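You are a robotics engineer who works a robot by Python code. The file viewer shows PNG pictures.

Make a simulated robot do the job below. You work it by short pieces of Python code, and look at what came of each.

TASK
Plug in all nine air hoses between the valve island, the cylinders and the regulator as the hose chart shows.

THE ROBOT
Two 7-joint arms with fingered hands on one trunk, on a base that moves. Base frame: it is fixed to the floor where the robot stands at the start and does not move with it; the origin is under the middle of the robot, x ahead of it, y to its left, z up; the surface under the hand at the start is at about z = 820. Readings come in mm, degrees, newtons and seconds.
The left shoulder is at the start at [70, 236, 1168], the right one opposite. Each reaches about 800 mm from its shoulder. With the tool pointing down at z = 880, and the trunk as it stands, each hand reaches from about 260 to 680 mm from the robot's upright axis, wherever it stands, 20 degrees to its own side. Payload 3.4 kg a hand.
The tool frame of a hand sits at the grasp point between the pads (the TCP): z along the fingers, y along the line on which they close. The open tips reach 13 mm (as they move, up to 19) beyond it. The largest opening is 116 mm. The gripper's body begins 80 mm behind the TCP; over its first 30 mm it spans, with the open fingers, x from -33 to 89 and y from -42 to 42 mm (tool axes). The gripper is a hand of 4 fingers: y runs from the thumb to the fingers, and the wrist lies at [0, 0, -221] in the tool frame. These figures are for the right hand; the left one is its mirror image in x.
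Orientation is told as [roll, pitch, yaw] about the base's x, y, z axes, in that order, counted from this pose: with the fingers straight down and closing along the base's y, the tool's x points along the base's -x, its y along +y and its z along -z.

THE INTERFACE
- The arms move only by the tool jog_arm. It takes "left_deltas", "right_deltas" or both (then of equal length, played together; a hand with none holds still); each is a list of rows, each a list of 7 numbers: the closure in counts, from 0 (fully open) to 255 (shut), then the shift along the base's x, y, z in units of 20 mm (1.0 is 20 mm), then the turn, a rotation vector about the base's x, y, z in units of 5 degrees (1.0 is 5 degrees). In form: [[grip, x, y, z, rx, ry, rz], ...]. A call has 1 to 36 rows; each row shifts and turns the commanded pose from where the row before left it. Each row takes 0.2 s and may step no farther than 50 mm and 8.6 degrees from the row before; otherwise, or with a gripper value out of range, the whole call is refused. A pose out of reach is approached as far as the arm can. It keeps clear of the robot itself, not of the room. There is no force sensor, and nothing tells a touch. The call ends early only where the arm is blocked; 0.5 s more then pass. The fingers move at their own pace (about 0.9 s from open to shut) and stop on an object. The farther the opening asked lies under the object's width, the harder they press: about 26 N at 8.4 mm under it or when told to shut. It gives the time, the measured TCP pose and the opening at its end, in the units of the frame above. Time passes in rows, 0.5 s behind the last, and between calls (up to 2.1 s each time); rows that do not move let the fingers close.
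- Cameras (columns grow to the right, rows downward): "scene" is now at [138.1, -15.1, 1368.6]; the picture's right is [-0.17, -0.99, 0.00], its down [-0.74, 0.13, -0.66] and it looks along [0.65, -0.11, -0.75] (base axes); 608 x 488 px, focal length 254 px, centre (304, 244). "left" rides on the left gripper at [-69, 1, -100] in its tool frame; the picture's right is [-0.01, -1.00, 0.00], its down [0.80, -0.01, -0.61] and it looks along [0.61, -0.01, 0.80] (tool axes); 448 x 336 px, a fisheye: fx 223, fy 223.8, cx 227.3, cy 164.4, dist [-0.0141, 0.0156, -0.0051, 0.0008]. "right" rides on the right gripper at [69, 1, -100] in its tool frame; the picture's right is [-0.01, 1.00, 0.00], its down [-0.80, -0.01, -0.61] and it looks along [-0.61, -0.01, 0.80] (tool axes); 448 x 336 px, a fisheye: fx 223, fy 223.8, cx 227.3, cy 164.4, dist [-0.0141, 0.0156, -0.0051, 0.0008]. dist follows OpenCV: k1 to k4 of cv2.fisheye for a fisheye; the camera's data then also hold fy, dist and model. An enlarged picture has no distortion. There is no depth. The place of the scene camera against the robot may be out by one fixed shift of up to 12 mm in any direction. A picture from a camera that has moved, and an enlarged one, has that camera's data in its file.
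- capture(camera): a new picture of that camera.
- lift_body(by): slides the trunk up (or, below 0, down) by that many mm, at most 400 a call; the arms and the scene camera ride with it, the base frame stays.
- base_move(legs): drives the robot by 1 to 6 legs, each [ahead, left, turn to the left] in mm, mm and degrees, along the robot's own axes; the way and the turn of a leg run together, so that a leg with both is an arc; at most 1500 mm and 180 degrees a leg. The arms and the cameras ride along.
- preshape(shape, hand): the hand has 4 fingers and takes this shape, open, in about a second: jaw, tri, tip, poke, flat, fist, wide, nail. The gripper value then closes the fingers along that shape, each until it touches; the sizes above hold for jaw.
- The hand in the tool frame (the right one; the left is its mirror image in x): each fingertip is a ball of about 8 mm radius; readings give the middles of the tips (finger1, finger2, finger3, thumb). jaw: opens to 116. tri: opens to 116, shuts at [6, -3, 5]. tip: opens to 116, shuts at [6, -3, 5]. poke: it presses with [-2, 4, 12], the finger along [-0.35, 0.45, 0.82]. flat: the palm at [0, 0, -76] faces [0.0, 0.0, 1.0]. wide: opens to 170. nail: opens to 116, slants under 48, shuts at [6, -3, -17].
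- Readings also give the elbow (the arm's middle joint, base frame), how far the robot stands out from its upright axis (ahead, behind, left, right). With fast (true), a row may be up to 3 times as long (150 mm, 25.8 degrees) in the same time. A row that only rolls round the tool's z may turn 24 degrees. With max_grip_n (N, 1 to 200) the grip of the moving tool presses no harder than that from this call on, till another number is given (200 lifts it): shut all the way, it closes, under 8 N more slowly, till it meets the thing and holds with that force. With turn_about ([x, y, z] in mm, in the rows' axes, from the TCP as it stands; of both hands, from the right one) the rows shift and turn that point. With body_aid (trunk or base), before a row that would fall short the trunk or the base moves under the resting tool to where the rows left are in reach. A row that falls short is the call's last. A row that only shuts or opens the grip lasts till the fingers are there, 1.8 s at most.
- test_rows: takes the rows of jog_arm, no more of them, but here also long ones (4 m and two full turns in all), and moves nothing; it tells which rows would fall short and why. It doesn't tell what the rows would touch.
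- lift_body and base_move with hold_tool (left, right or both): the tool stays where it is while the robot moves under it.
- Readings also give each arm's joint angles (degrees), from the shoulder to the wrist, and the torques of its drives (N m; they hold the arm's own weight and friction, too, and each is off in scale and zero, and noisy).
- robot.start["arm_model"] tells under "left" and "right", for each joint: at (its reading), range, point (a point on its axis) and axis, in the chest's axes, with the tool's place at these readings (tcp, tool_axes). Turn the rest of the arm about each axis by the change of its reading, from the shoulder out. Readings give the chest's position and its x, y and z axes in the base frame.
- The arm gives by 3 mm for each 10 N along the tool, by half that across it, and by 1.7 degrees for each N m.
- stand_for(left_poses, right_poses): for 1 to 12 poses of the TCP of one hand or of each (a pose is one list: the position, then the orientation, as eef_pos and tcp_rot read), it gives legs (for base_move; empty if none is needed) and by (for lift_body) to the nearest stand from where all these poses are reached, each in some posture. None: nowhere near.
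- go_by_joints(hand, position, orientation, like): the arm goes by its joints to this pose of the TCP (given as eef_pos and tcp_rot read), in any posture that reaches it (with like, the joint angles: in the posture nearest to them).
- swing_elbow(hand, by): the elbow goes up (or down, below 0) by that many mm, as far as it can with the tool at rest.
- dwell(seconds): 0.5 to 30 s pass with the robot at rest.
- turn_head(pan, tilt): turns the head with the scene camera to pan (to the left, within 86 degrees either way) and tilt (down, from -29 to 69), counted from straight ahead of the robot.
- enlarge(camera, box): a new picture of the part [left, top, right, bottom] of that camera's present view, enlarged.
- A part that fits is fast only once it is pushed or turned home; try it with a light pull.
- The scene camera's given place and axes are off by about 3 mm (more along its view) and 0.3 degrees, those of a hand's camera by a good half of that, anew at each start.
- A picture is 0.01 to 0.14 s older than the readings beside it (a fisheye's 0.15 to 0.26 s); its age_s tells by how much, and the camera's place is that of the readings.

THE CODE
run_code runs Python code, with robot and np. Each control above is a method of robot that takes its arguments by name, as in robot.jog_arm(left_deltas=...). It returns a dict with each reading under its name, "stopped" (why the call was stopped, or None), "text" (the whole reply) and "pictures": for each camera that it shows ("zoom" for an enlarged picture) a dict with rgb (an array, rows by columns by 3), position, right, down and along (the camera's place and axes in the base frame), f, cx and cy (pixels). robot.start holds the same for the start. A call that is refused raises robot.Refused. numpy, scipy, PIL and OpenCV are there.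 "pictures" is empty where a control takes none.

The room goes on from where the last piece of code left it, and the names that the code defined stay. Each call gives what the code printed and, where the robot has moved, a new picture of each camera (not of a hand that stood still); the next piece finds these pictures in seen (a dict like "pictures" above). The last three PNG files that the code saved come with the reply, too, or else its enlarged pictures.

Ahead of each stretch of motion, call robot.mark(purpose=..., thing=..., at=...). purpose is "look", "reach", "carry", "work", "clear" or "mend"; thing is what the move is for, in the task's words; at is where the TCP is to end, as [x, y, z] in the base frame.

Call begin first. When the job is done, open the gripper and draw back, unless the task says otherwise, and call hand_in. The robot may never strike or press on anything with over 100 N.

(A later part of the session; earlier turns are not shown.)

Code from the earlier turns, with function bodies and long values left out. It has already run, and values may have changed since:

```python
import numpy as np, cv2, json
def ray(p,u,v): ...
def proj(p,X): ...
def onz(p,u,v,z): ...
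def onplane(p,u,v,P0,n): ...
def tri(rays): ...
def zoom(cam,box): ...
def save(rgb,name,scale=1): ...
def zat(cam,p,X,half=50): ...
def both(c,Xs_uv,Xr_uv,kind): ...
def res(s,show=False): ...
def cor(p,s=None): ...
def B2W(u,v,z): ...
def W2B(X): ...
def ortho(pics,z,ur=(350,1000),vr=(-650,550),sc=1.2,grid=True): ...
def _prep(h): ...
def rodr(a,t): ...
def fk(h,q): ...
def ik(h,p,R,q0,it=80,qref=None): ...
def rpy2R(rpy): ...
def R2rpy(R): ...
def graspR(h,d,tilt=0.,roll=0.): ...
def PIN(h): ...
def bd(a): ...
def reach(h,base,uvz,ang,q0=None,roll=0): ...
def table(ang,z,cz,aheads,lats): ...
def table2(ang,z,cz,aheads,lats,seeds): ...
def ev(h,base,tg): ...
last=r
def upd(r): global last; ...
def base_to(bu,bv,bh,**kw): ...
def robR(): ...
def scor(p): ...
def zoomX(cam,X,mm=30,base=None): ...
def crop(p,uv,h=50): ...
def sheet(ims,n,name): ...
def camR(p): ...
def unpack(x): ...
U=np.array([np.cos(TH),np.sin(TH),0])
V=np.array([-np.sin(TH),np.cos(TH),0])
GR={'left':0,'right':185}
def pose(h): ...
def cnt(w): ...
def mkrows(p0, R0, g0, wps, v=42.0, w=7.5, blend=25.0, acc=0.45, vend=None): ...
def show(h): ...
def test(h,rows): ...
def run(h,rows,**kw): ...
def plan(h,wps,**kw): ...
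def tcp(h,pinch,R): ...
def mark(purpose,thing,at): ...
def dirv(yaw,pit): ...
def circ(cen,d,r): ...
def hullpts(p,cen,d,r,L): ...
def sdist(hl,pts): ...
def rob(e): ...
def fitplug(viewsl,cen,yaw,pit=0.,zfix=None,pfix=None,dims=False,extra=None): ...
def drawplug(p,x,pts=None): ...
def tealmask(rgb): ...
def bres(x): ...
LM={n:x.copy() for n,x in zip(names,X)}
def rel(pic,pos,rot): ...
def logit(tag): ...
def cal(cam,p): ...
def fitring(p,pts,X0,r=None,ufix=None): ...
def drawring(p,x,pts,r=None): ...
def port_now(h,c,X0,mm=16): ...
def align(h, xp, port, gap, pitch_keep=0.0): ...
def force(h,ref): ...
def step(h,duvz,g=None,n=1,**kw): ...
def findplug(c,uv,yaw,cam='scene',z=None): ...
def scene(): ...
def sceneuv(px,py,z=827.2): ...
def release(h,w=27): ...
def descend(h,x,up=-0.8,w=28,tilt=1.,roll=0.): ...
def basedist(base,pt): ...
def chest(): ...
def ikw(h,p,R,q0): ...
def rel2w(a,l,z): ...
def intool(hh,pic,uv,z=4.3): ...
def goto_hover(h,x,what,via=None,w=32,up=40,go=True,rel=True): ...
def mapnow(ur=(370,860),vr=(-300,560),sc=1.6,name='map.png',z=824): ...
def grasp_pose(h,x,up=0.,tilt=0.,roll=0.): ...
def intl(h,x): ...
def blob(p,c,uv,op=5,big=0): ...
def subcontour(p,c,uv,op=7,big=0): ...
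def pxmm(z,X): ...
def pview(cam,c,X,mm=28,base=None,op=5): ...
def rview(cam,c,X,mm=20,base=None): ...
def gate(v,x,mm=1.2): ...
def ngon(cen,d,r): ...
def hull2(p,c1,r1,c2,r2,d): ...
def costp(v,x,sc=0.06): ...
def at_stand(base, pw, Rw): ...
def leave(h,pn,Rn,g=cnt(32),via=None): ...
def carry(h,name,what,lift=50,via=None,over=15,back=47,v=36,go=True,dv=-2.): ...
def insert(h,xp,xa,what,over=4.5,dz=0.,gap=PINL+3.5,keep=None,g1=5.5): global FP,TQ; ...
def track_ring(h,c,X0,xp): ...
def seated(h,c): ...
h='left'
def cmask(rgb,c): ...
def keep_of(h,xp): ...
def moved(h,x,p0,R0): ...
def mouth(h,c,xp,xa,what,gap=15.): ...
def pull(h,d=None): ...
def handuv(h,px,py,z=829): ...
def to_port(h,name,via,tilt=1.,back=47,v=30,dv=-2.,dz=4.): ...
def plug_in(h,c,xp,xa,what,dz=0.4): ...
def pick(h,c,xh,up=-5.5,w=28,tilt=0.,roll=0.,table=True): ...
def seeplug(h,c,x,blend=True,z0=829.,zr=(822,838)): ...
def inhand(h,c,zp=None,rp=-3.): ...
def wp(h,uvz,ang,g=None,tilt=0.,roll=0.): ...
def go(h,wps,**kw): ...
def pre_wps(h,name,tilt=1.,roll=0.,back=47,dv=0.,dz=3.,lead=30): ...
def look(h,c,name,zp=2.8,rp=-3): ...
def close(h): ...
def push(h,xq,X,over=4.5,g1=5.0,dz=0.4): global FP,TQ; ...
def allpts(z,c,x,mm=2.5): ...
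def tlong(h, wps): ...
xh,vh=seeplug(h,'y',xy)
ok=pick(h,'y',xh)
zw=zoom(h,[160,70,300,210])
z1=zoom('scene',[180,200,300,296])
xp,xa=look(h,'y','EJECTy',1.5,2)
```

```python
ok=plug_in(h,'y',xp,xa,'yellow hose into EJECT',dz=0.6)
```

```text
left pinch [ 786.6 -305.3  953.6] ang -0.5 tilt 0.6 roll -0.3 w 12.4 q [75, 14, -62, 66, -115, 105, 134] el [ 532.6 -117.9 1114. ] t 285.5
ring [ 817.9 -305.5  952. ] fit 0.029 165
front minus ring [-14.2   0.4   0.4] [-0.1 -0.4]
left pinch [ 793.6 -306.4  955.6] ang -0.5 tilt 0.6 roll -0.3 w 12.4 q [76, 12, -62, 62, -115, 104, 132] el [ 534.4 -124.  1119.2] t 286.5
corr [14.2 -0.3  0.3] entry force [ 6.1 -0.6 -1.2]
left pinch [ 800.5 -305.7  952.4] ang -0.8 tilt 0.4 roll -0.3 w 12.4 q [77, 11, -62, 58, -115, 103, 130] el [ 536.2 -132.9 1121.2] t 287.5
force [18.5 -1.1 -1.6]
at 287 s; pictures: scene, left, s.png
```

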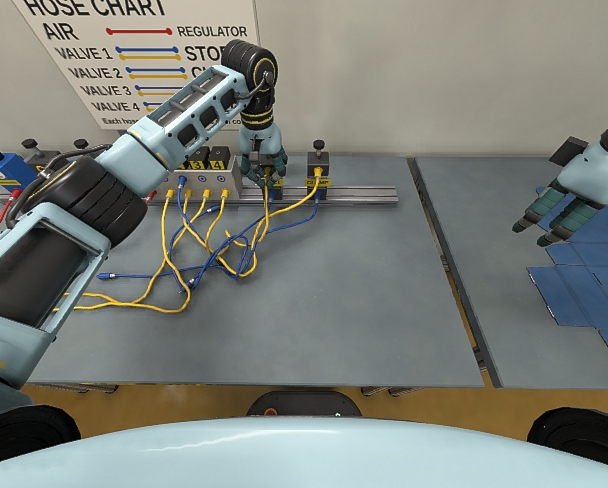

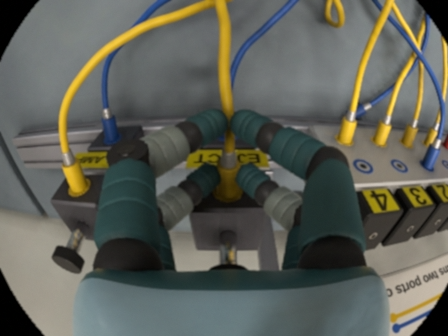

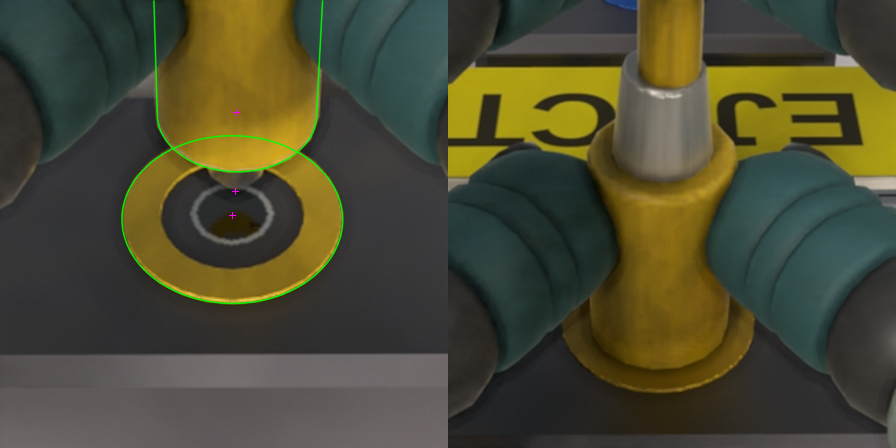

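```python
zB=pull(h)
z1=zoom('scene',[165,180,275,268]);z2=zoom(h,[300,0,448,170])
sheet([zB['rgb'],z1['rgb'],z2['rgb']],3,'s.png')
_=mapnow(ur=(450,880),vr=(-450,160),sc=2.1)
```

```text
left pinch [ 798.1 -306.1  954. ] ang -0.5 tilt 0.9 roll -0.3 w 12.4 q [76, 12, -62, 62, -115, 104, 132] el [ 536.7 -121.6 1118.8] t 288.3
pulled 8.4 force [-5.8  1.8 -1.8]
at 288 s; pictures: scene, right, s.png, map.png
```

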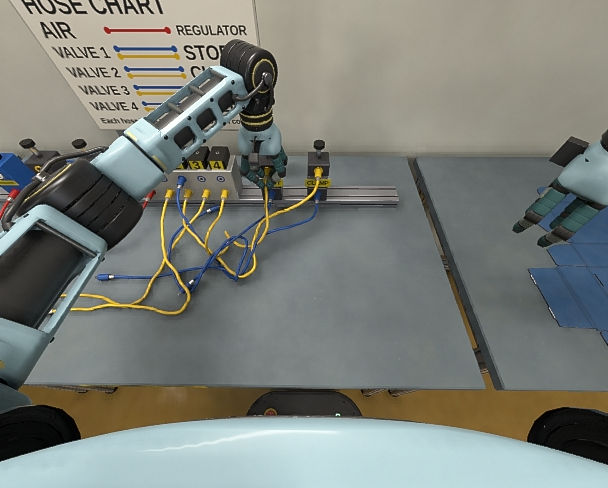

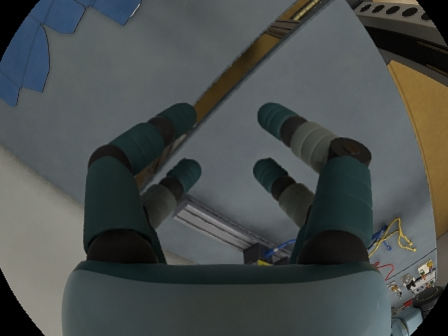

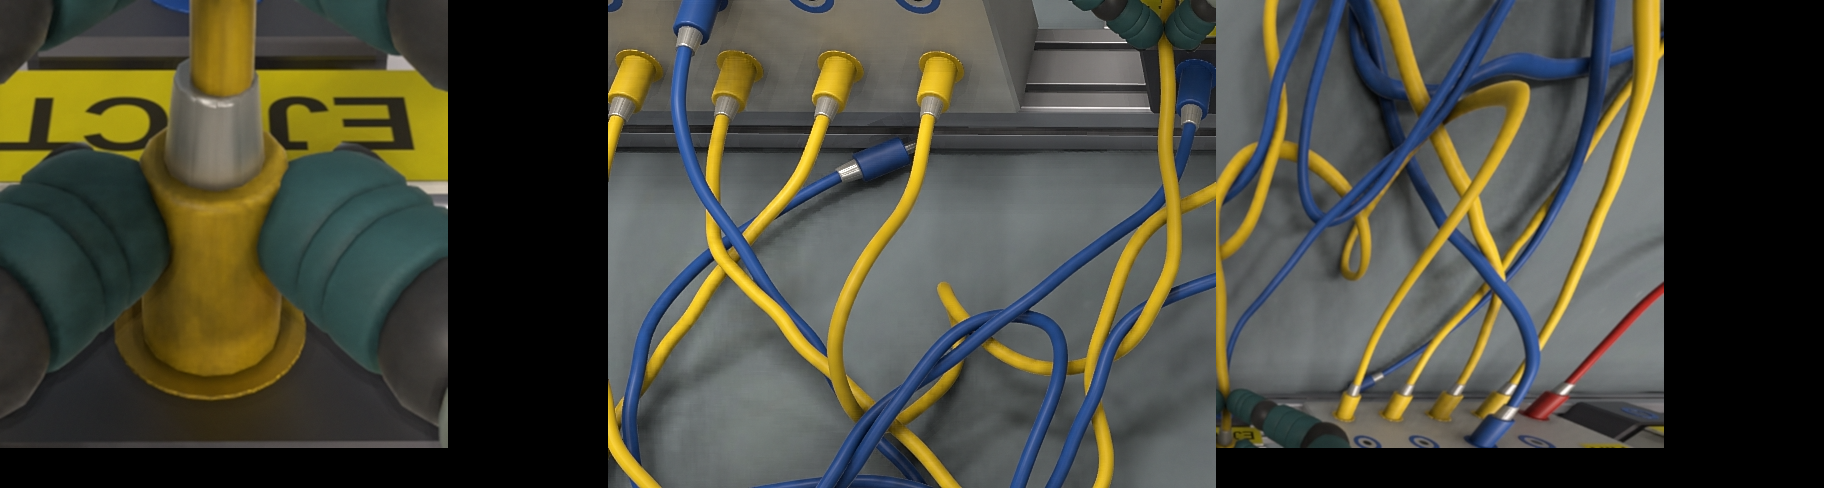

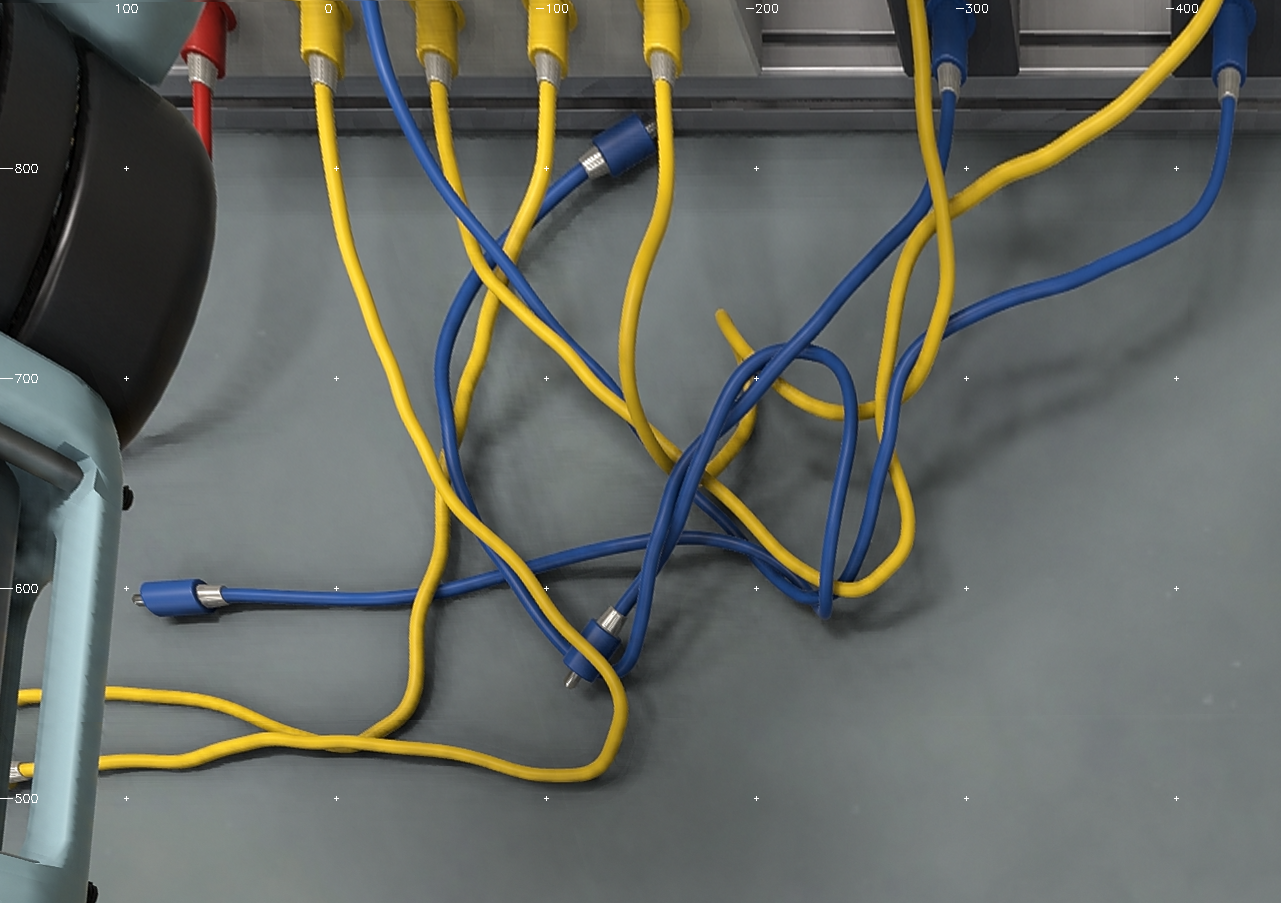

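```python
tg=[((595,78,828),90),((600,250,840),90),((610,400,845),88),((630,520,850),85),((630,600,850),85),((730,300,900),20),((810,128,877),0),((810,128,952),0),((511,175,828),92),((505,300,828),105),((810,249,952),0),((620,-70,830),40),((810,-184,925),0)]
for b in[(200,200,25),(195,160,25),(195,120,25),(195,160,15),(195,200,15),(195,240,15),(195,200,5),(195,100,35)]:
    print(b,ev('right',(*b,1170),tg))
```

```text
(200, 200, 25) [6, 21, 39, 13, -193, 18, 21, 21, -11, 18, 14, 10, 37]
(195, 160, 25) [9, 28, 34, -109, -243, 18, 19, 19, 4, 27, 14, 8, 34]
(195, 120, 25) [11, 36, 25, -193, -296, 20, 16, 16, 10, 35, 15, 6, 32]
(195, 160, 15) [17, 39, 18, -248, -325, 26, 24, 24, 13, 36, 24, 14, 30]
(195, 200, 15) [15, 32, 27, -195, -277, 25, 26, 26, 7, 28, 22, 16, 30]
(195, 240, 15) [14, 26, 35, 5, -248, 25, 29, 29, 3, 21, 22, 19, 30]
(195, 200, 5) [24, 40, 11, -323, -343, 23, 33, 31, 16, 33, 17, 23, 31]
(195, 100, 35) [5, 29, 37, -94, -181, 13, 12, 12, 5, 30, 8, 1, 34]
at 288 s; pictures: none, as the robot has not moved
```

```python
tg=[((595,78,828),90),((610,400,845),88),((630,520,850),85),((580,540,850),85),((560,560,850),85),((600,530,950),85),((810,128,877),0),((511,175,828),92),((505,300,828),105),((810,249,952),0)]
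for b in[(195,225,20),(185,225,20),(175,225,20),(185,240,15),(175,250,12),(175,280,10),(175,280,5)]:
    print(b,ev('right',(*b,1170),tg))
p,R=pose('left');Rn=graspR('left',bd(-45));pn=rel2w(380,400,1075)
g0=GR['left'];GR['left']=cnt(27)
wL=[(p+[0,0,28]-22*U,R,cnt(27)),(p+[0,0,60]-90*U,R,cnt(30)),(pn,Rn,cnt(32))]
print(test('left',plan('left',wL))[:100]);GR['left']=g0
```

```text
(195, 225, 20) [10, 39, 11, 7, 1, 11, 26, 0, 19, 19]
(185, 225, 20) [12, 39, 10, 7, 1, 11, 28, 2, 20, 21]
(175, 225, 20) [14, 39, 8, 6, 0, 10, 29, 4, 21, 23]
(185, 240, 15) [16, 35, 4, 2, -42, 6, 31, 5, 22, 25]
(175, 250, 12) [21, 33, -19, -16, -79, 2, 35, 8, 25, 30]
(175, 280, 10) [22, 36, 5, 4, 0, 7, 35, 7, 22, 30]
(175, 280, 5) [27, 28, -74, -56, -104, -20, 35, 12, 26, 30]
every row is in reach
left fingertips at the last pose, as now bent (base frame): [[542.0, -131.0, 1
at 288 s; pictures: scene
```

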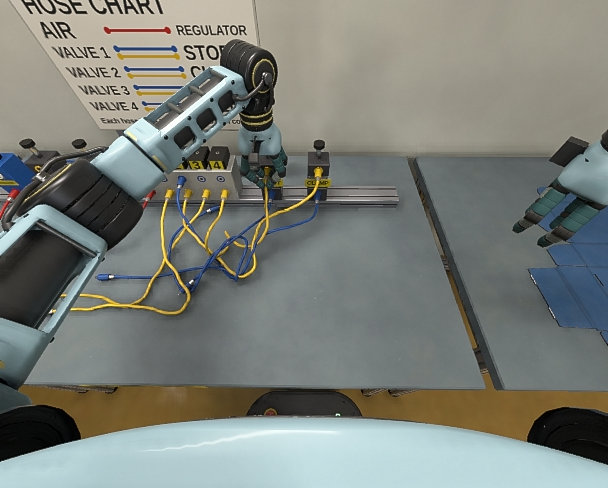

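```python
h='left';release(h);mark('clear','yellow hose in EJECT',pn);go(h,wL)
h='right';mark('reach','blue hose for STOP, first plug',B2W(595,60,828))
r=base_to(178,255,15);print(r['stopped']);show(h)
xb,vb=findplug('b',(595,78),90)
_=mapnow(ur=(450,880),vr=(-350,560),sc=1.6)
sheet([drawplug(vb[0],xb,vb[1])],1,'s.png')
```

```text
left pinch [ 795.9 -304.7  953.1] ang -0.5 tilt 0.6 roll -0.3 w 28.6 q [76, 12, -62, 62, -115, 104, 132] el [ 534.5 -121.9 1120.3] t 289.6
left pinch [ 592.6   -7.8 1069.8] ang -44.9 tilt 0.2 roll 0.1 w 32.2 q [88, 86, -65, 112, -81, 111, 73] el [ 316.9  114.5 1182.7] t 292.7
base [177.1 254.6] 14.9
None
right pinch [ 652.8    8.1 1036.1] ang 57.0 tilt -0.2 roll 0.2 w 31.9 q [78, 85, -61, 117, -82, 106, 81] el [ 423.4 -207.4 1180. ] t 296.5
found [595.2  66.4 827.2] yaw 93.7 fit 0.038
at 297 s; pictures: scene, right, left, map.png, s.png
```

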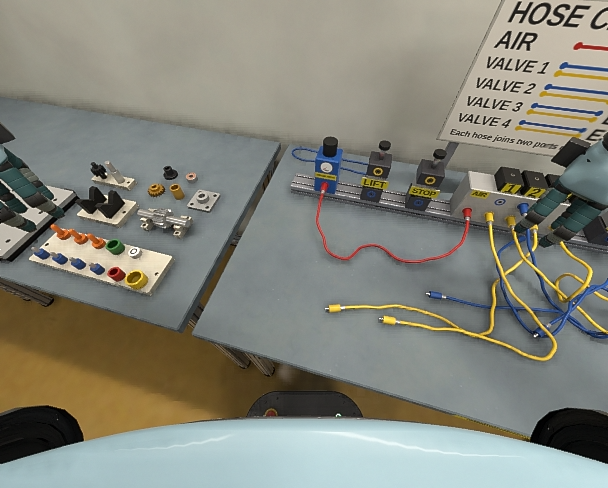

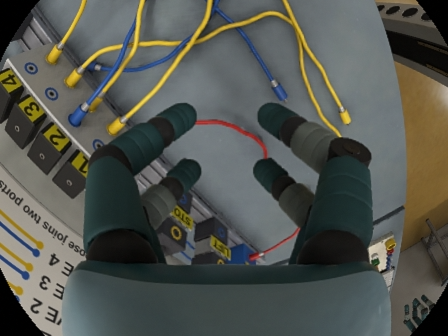

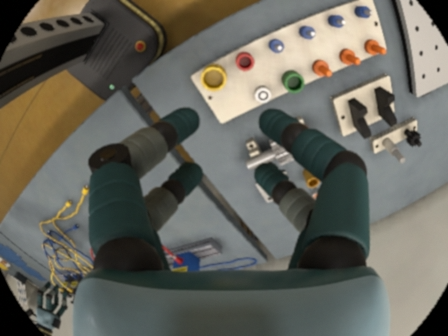

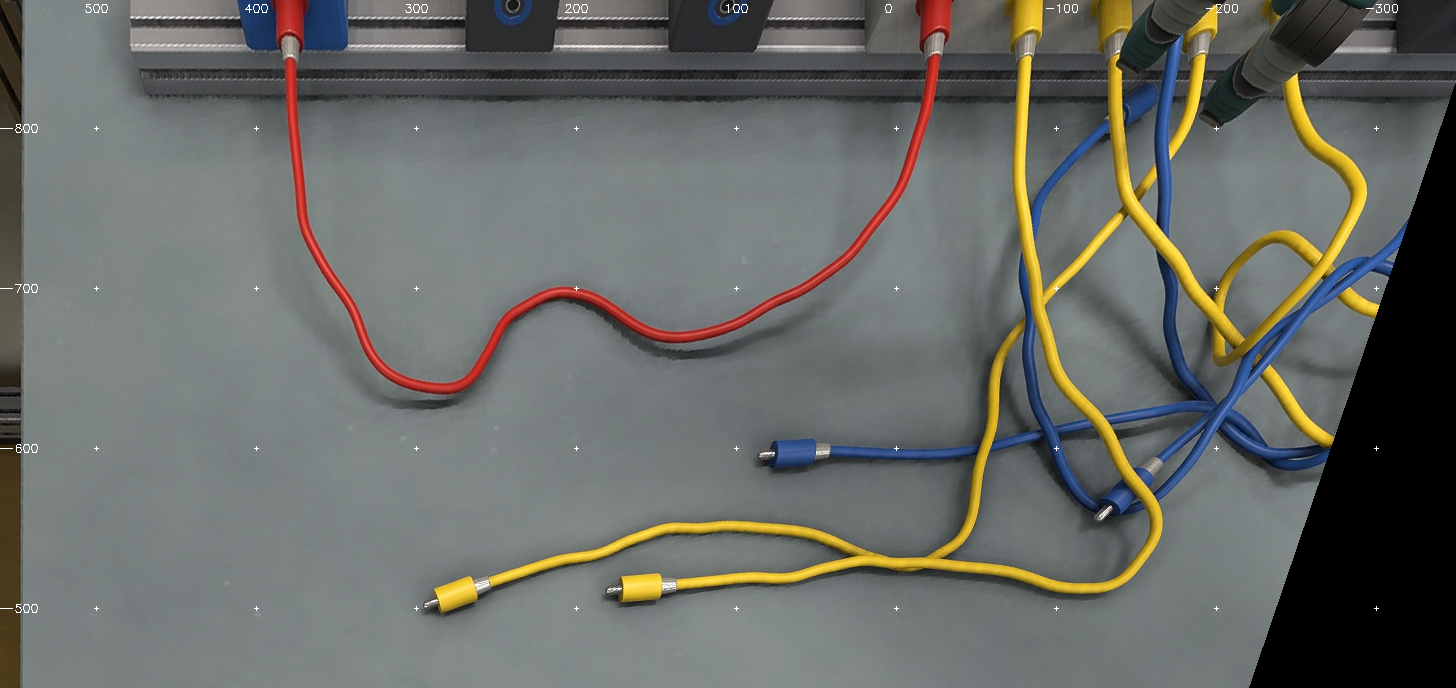

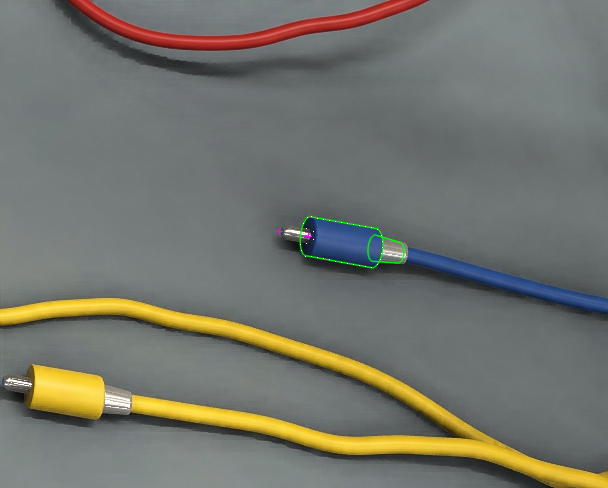

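```python
pg,Rg=grasp_pose(h,xb,40);pl_,_=grasp_pose(h,xb,-6)
wA=[(pg+[0,0,45],Rg,cnt(30)),(pg,Rg,cnt(30))]
print(tlong(h,wA+[(pl_,Rg,cnt(28))]+[wp(h,(592,200,838),92),wp(h,(585,330,845),92),wp(h,(585,450,850),88),wp(h,(600,530,860),84)]).split('\n')[0][:400])
mark('look','blue hose for STOP, the knot',pose(h)[0]);r=upd(robot.turn_head(pan=-28,tilt=55))
mark('reach','blue hose for STOP, first plug',pl_);go(h,wA)
xh,vh=seeplug(h,'b',xb)
sheet([drawplug(vh[0],xh,vh[1])],1,'s.png')
```

```text
every row is in reach
right pinch [594.2  63.5 867.7] ang 93.8 tilt -0.2 roll 0.1 w 29.5 q [59, 84, -74, 130, -102, 81, 58] el [ 427.6 -203.8 1152.6] t 300.1
hand sees [595.   66.2 828.9] [94.   0.4] fit 0.023
  blended [595.   66.1 829. ] [94.   0.4]
at 300 s; pictures: scene, right, s.png
```

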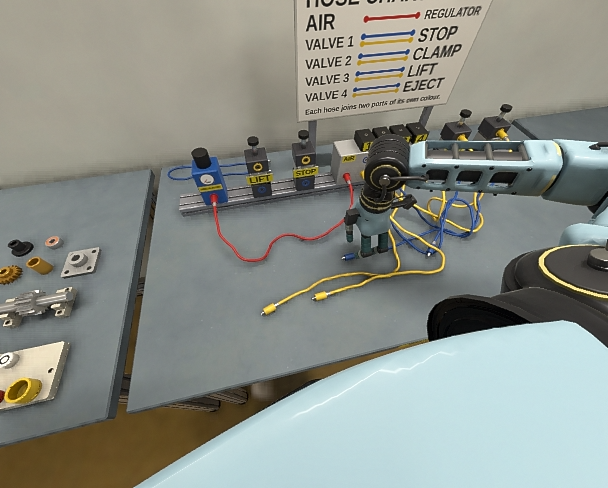

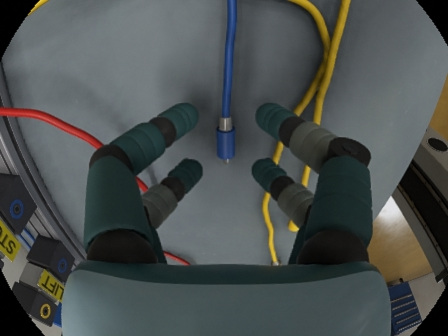

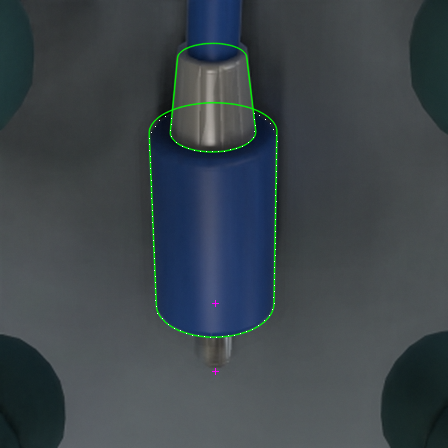

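```python
if pick(h,'b',xh):
    zw=zoom(h,[160,70,300,210])
    mark('carry','blue hose, drawn out of the tangle, first plug to STOP',tcp(h,LM['STOPb']-16*U,graspR(h,U,4)))
    go(h,[wp(h,(594,80,836),93,tilt=2),wp(h,(590,215,840),92,tilt=2)],v=18,blend=8)
    x9,v9=inhand(h,'b')
    z1=zoom('scene',[385,170,505,266])
    sheet([zw['rgb'],z1['rgb']],2,'k.png')
```

```text
right pinch [594.4  63.7 829.1] ang 93.7 tilt 0.1 roll 0.1 w 27.8 q [55, 82, -77, 127, -107, 75, 58] el [ 432.6 -201.7 1137.4] t 301.6
contact [ 0.2  1.2 -5.8]
plug [594.2  65.4 830.3] yaw/pit [93.8 -0.2] in tool [ 1.7  0.1 -1.2] rel pitch -0.3 yaw 0.0 fit 0.033
right pinch [594.4  63.8 828. ] ang 93.7 tilt 0.4 roll -0.1 w 16.5 q [55, 82, -77, 127, -107, 75, 58] el [ 433.5 -200.  1139.8] t 302.7
plug [594.2  67.6 827.9] yaw/pit [94.9  1.7] in tool [ 3.7 -0.   0.2] rel pitch 1.3 yaw 1.2 fit 0.061
right pinch [590.8 213.1 838.5] ang 92.0 tilt 1.7 roll 0.3 w 14.4 q [60, 53, -79, 121, -112, 86, 79] el [ 519.2 -108.3 1085.3] t 307.8
plug [590.6 216.5 836.8] yaw/pit [93.7  0.6] in tool [3.3 0.  1.7] rel pitch -1.1 yaw 1.7 fit 0.052
at 308 s; pictures: scene, right, s.png, k.png
```

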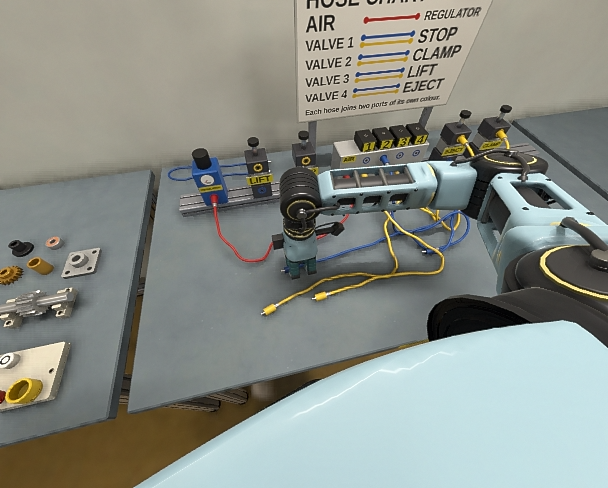

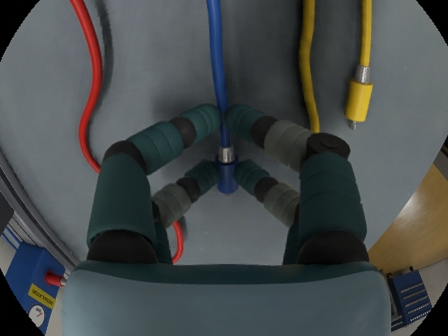

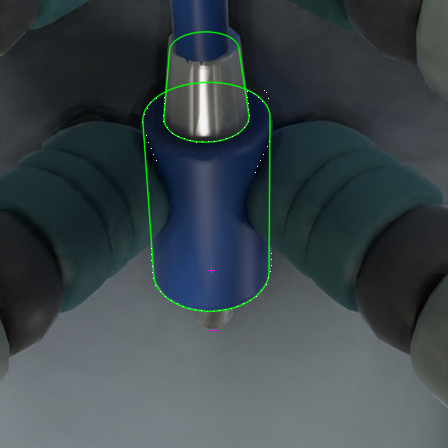

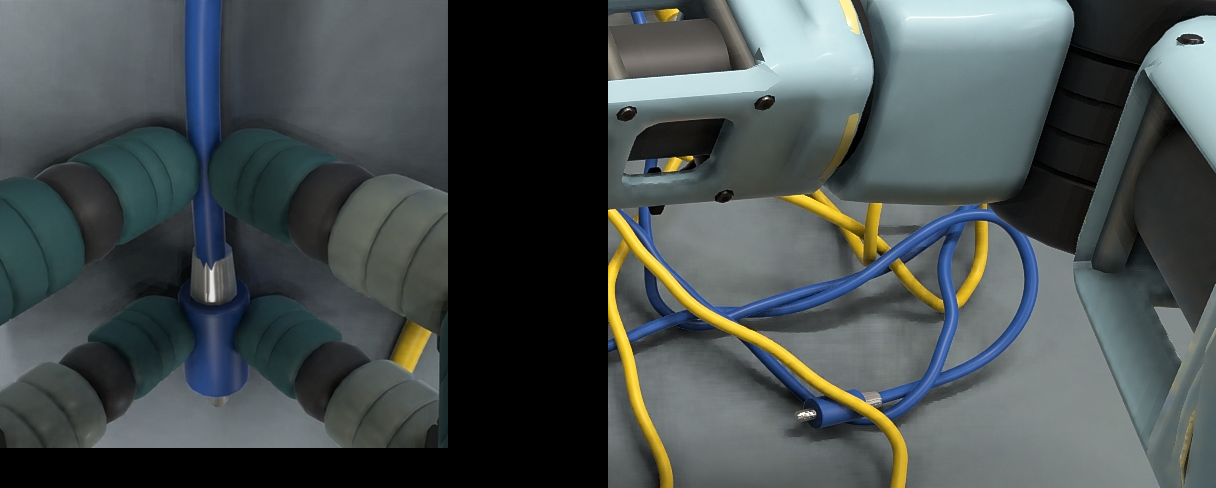

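```python
go(h,[wp(h,(586,355,844),92,tilt=2)],v=16,blend=8)
x9,v9=inhand(h,'b')
z1=zoom('scene',[370,180,490,276]);zw=zoom(h,[150,0,300,210])
sheet([zw['rgb'],z1['rgb']],2,'k.png')
```

```text
right pinch [587.1 355.2 843.4] ang 92.1 tilt 1.9 roll -0.1 w 13.6 q [65, 24, -81, 102, -113, 91, 88] el [ 559.2   24.5 1066.4] t 310.5
plug [587.1 359.1 840.9] yaw/pit [93.6  0.7] in tool [ 3.8 -0.   2.6] rel pitch -1.1 yaw 1.5 fit 0.05
at 311 s; pictures: scene, right, k.png
```

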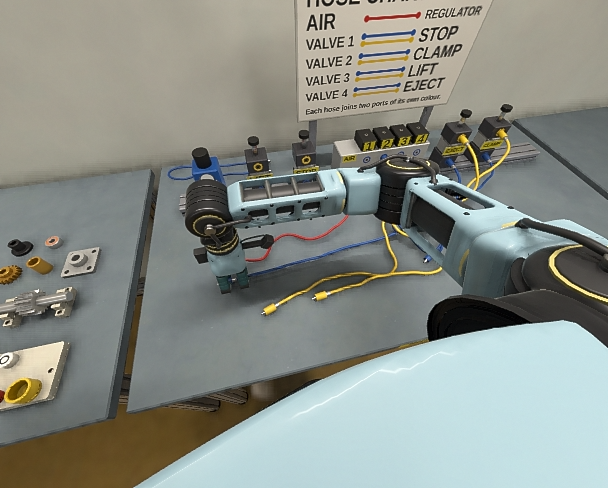

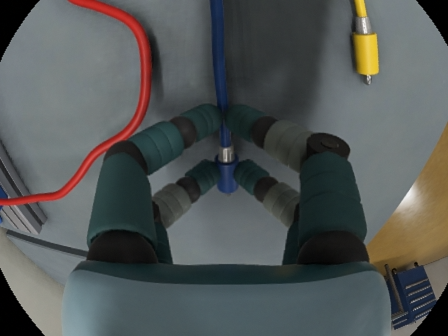

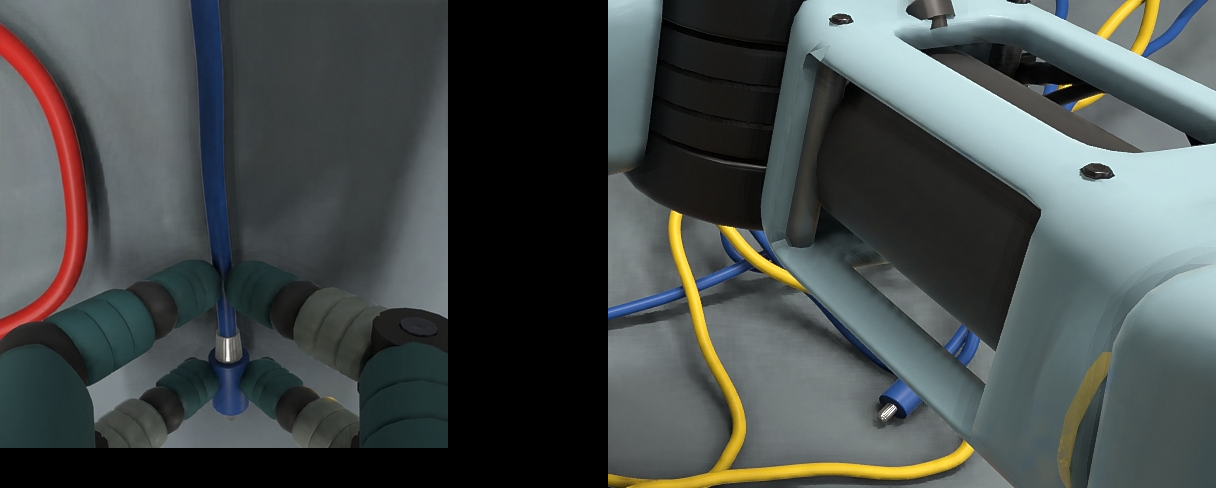

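```python
za=zoomX('left',B2W(640,-120,835),100);zc=zoom('left',[20,170,120,290])
sheet([za['rgb'],zc['rgb'],drawplug(v9[0],x9,v9[1]),zoom(h,[185,85,270,170])['rgb']],4,'k.png')
```

```text
at 311 s; pictures: k.png
```

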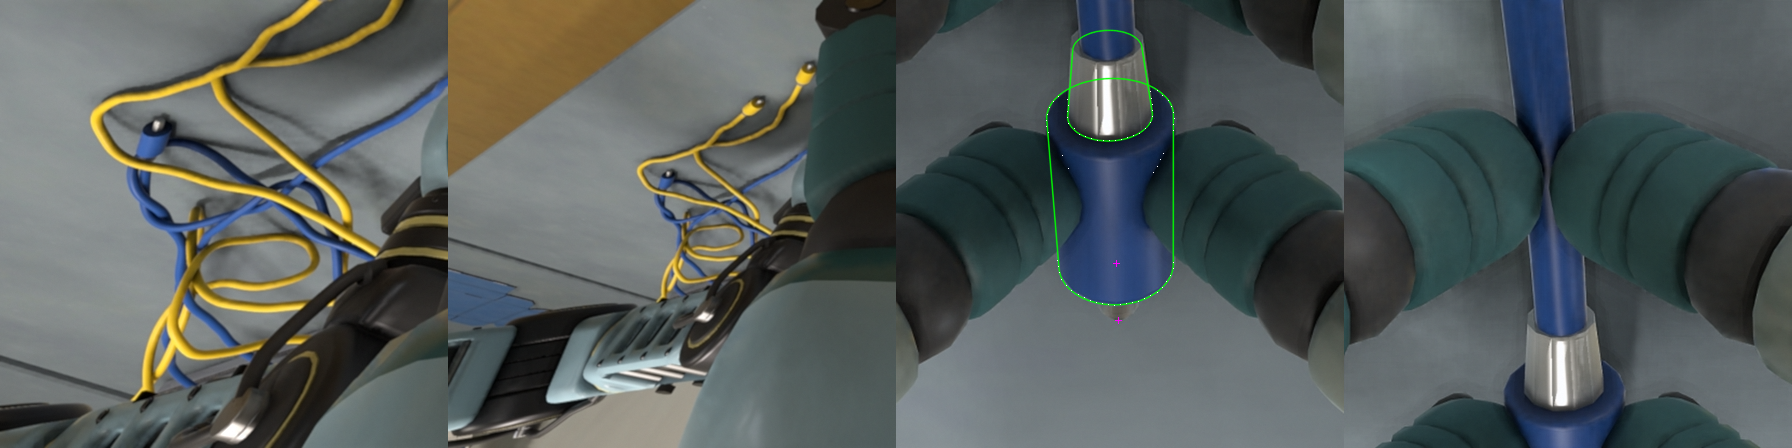

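```python
go(h,[wp(h,(586,375,835),92,tilt=2),wp(h,(586,455,834),90,tilt=2)],v=16,blend=8)
x9,v9=inhand(h,'b')
za=zoomX('left',B2W(640,-120,835),100)
sheet([za['rgb'],drawplug(v9[0],x9,v9[1]),zoom(h,[150,0,300,210])['rgb']],4,'k.png')
```

```text
right pinch [585.2 454.4 834.6] ang 90.1 tilt 2.1 roll -0.2 w 13.0 q [67, 3, -82, 78, -114, 89, 88] el [ 550.   125.8 1066.8] t 313.5
plug [585.2 458.2 831.8] yaw/pit [91.8  0.8] in tool [ 3.7 -0.1  3. ] rel pitch -1.3 yaw 1.7 fit 0.053
at 313 s; pictures: scene, right, k.png
```

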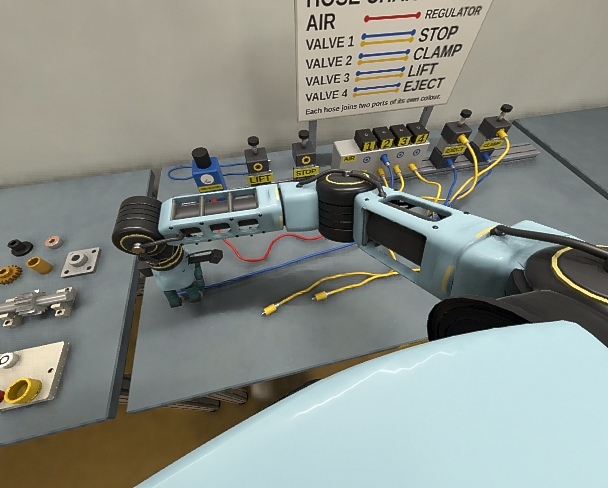

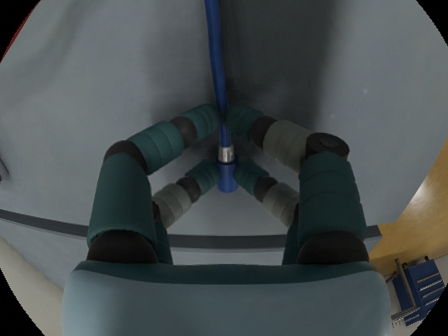

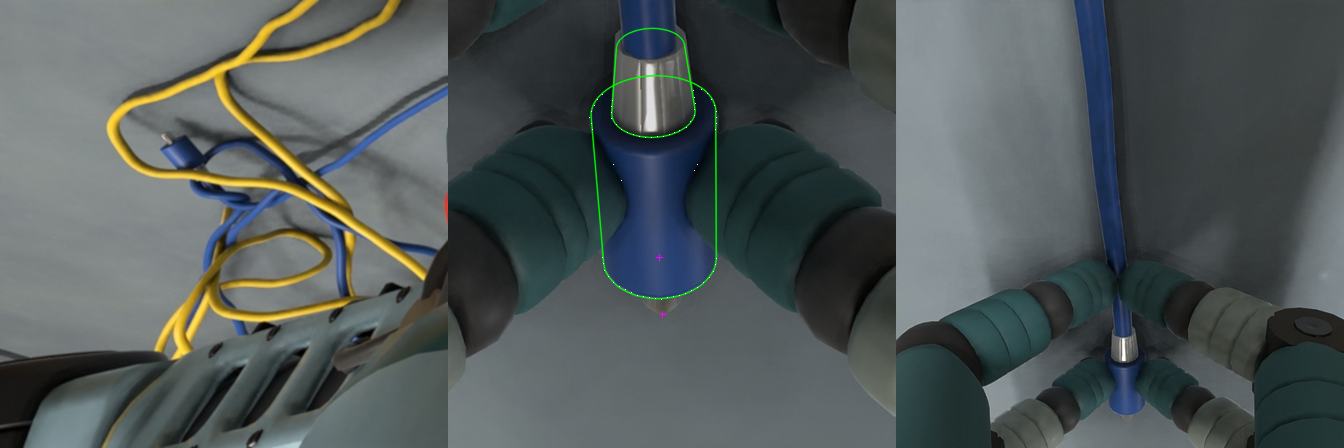

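```python
za=zoomX('left',B2W(630,-110,840),55);print(za['f'])
z1=zoom('scene',[400,130,520,226]);z2=zoom('scene',[330,190,450,286])
sheet([cv2.resize(za['rgb'],(896,896),interpolation=cv2.INTER_CUBIC)],1,'k.png');sheet([z1['rgb'],z2['rgb']],2,'s.png')
```

```text
856.1
at 313 s; pictures: k.png, s.png
```

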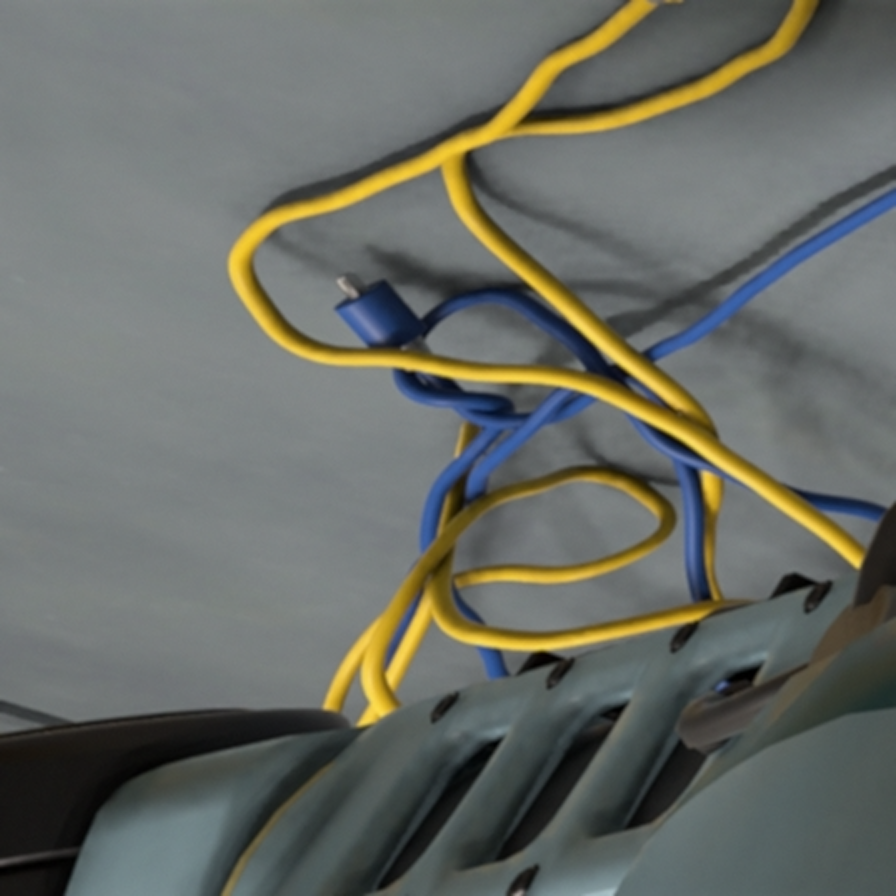

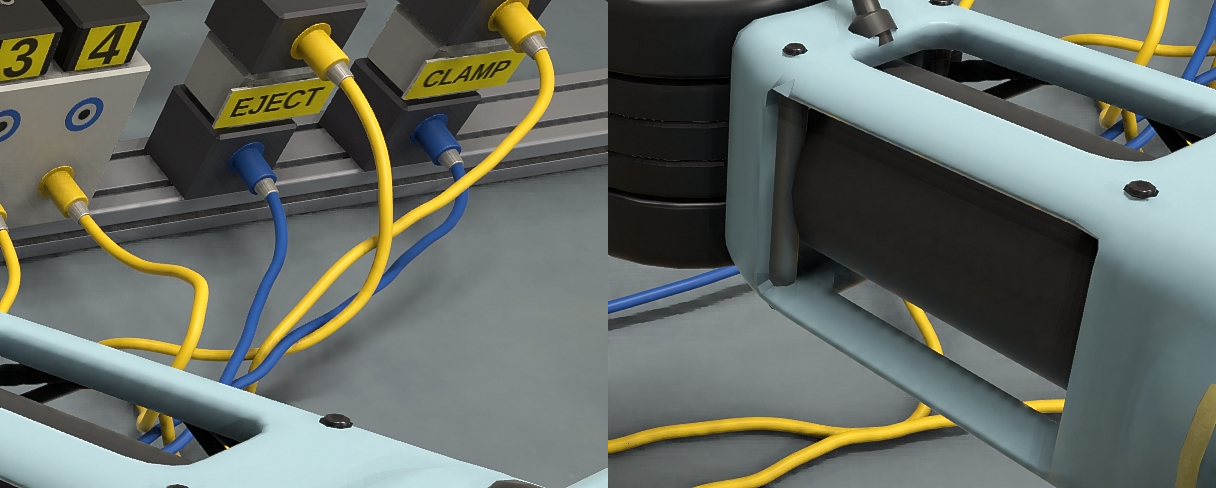

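```python
mark('mend','blue hose for STOP, plug crept in the pinch',pose(h)[0]-[0,0,7])
tq=last[h+'_joint torques']
xg=x9.copy();xg[2]=829;xg[3]=91
pg,Rg=grasp_pose(h,xg,-6.5,-0.5);p,R=pose(h)
run(h,plan(h,[(p-[0,0,2.5],R,cnt(22)),(pg,Rg,cnt(24))],v=6,w=3,blend=2));print('contact',force(h,tq))
x9,v9=inhand(h,'b');sheet([drawplug(v9[0],x9,v9[1]),zoom(h,[160,70,300,210])['rgb']],2,'s.png')
```

```text
right pinch [584.9 457.1 828.2] ang 90.7 tilt 0.1 roll 0.0 w 23.4 q [67, 0, -83, 74, -114, 90, 87] el [ 546.3  132.4 1066.2] t 314.9
contact [  1.1  -4.3 -11.6]
Traceback (most recent call last):
  File "code146", line 6, in <module>
    x9,v9=inhand(h,'b');sheet([drawplug(v9[0],x9,v9[1]),zoom(h,[160,70,300,210])['rgb']],2,'s.png')
          ~~~~~~^^^^^^^
  File "code102", line 7, in inhand
    z=cal(h,zoomX(h,c0,26));pts,ok=subcontour(z,c,proj(z,c0),5,int(6*pxmm(z,c0)));v=gate((z,pts[ok]),np.r_[c0,yw,pt],4.5)
                                   ~~~~~~~~~~^^^^^^^^^^^^^^^^^^^^^^^^^^^^^^^^^^^^
  File "code58", line 20, in subcontour
    _,m=blob(p,c,uv,op=op,big=big);mall=cmask(p['rgb'],c)
        ~~~~^^^^^^^^^^^^^^^^^^^^^^
  File "code58", line 10, in blob
    ys,xs=np.nonzero(core); i=np.argmin((xs-uv[0])**2+(ys-uv[1])**2);L=lab[ys[i],xs[i]]
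                              ~~~~~~~~~^^^^^^^^^^^^^^^^^^^^^^^^^^^^^
ValueError: attempt to get argmin of an empty sequence
at 315 s; pictures: scene, right, 991_zoom.png
```

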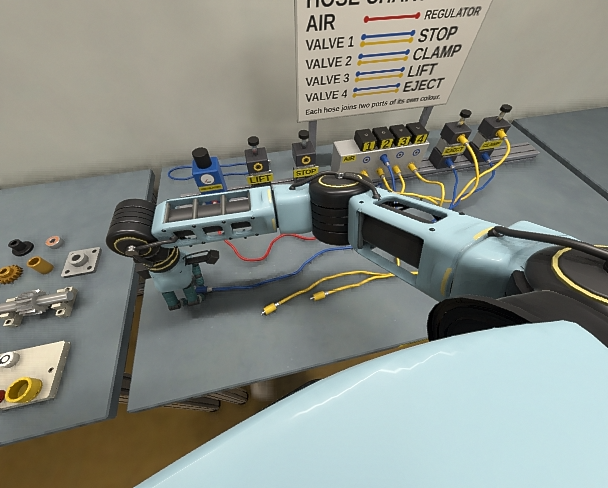

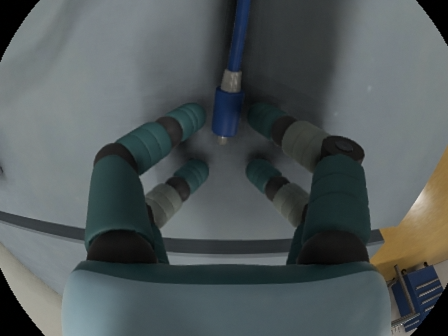

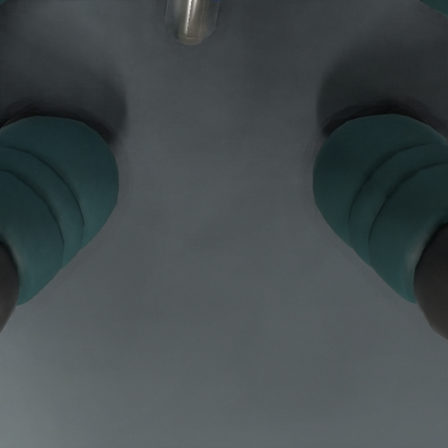

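```python
X0=handuv(h,228,112,830);print(W2B(X0))
xh,vh=seeplug(h,'b',np.r_[X0,82,0])
sheet([drawplug(vh[0],xh,vh[1])],1,'s.png')
```

```text
[584.9 416.9 830. ]
hand sees [585.3 416.8 828.6] [82.7  1.9] fit 0.038
  blended [585.3 416.7 828.8] [82.7  1.7]
at 315 s; pictures: s.png
```

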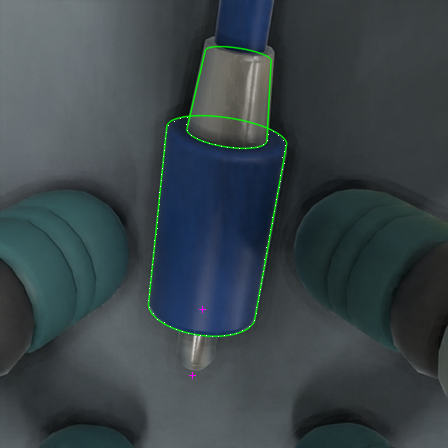

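```python
pg,Rg=grasp_pose(h,xh,-6.0,-0.5);p,R=pose(h)
mark('mend','blue hose for STOP, first plug',pg)
run(h,plan(h,[(p+[0,0,9]-4*V,R,cnt(27)),(pg+[0,0,12],Rg,cnt(27)),(pg,Rg,cnt(27))],v=16,w=4,blend=5));print('contact',force(h,tq))
x9,v9=inhand(h,'b');t=intl(h,x9)
if 1.5<t[0]<7.5 and abs(t[1])<3.2 and t[2]<0.3:
    close(h);x9,v9=inhand(h,'b')
sheet([drawplug(v9[0],x9,v9[1]),zoom(h,[160,70,300,210])['rgb']],2,'s.png');print(last['right_fingertips'])
```

```text
right pinch [584.6 415.9 828.1] ang 83.1 tilt -0.5 roll -0.2 w 28.3 q [65, 9, -83, 86, -115, 91, 97] el [ 551.8   93.8 1060.1] t 316.5
contact [ -0.6 -12.4 -19.6]
plug [584.7 416.7 828.5] yaw/pit [82.8  1.2] in tool [ 0.8 -0.  -0.3] rel pitch 1.7 yaw -0.4 fit 0.039
[[18.9, 21.1, 3.5], [-18.7, 22.2, 3.8], [-19.5, -22.1, 3.9], [19.3, -22.0, 4.9]]
at 316 s; pictures: scene, right, s.png
```

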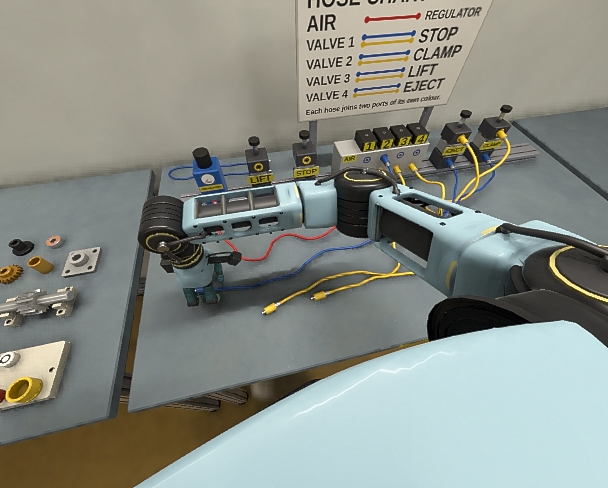

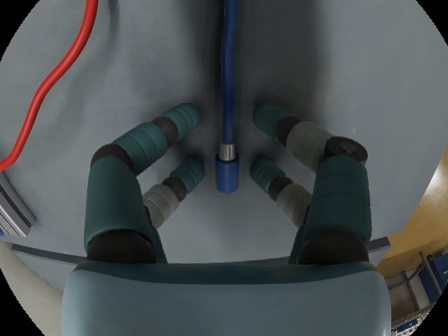

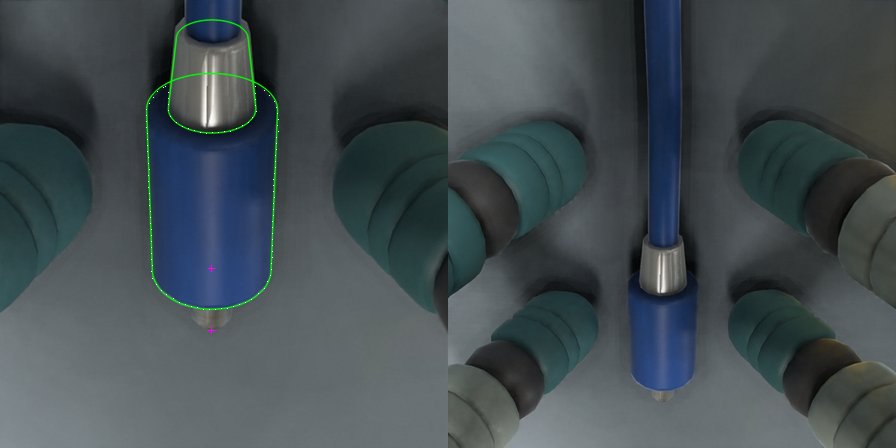

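```python
step(h,(0,-2.0,1.0));close(h);x9,v9=inhand(h,'b');print(last['right_fingertips'])
sheet([drawplug(v9[0],x9,v9[1]),zoom(h,[160,70,300,210])['rgb']],2,'s.png')
```

```text
right pinch [584.8 415.7 828.6] ang 83.0 tilt -0.1 roll -0.1 w 27.1 q [65, 10, -83, 86, -114, 91, 97] el [ 554.5   89.  1058.3] t 317.3
right pinch [584.6 411.3 826.3] ang 83.0 tilt -0.5 roll 0.1 w 16.8 q [65, 10, -83, 86, -114, 91, 97] el [ 555.4   90.  1059.4] t 318.8
plug [584.1 415.  828.8] yaw/pit [84.7  0.7] in tool [ 3.6  0.9 -2.5] rel pitch 1.2 yaw 1.7 fit 0.051
[[18.1, 6.2, 1.0], [-19.4, 12.4, 2.1], [-19.3, -11.2, 2.5], [19.2, -9.9, 2.4]]
at 322 s; pictures: scene, right, s.png
```

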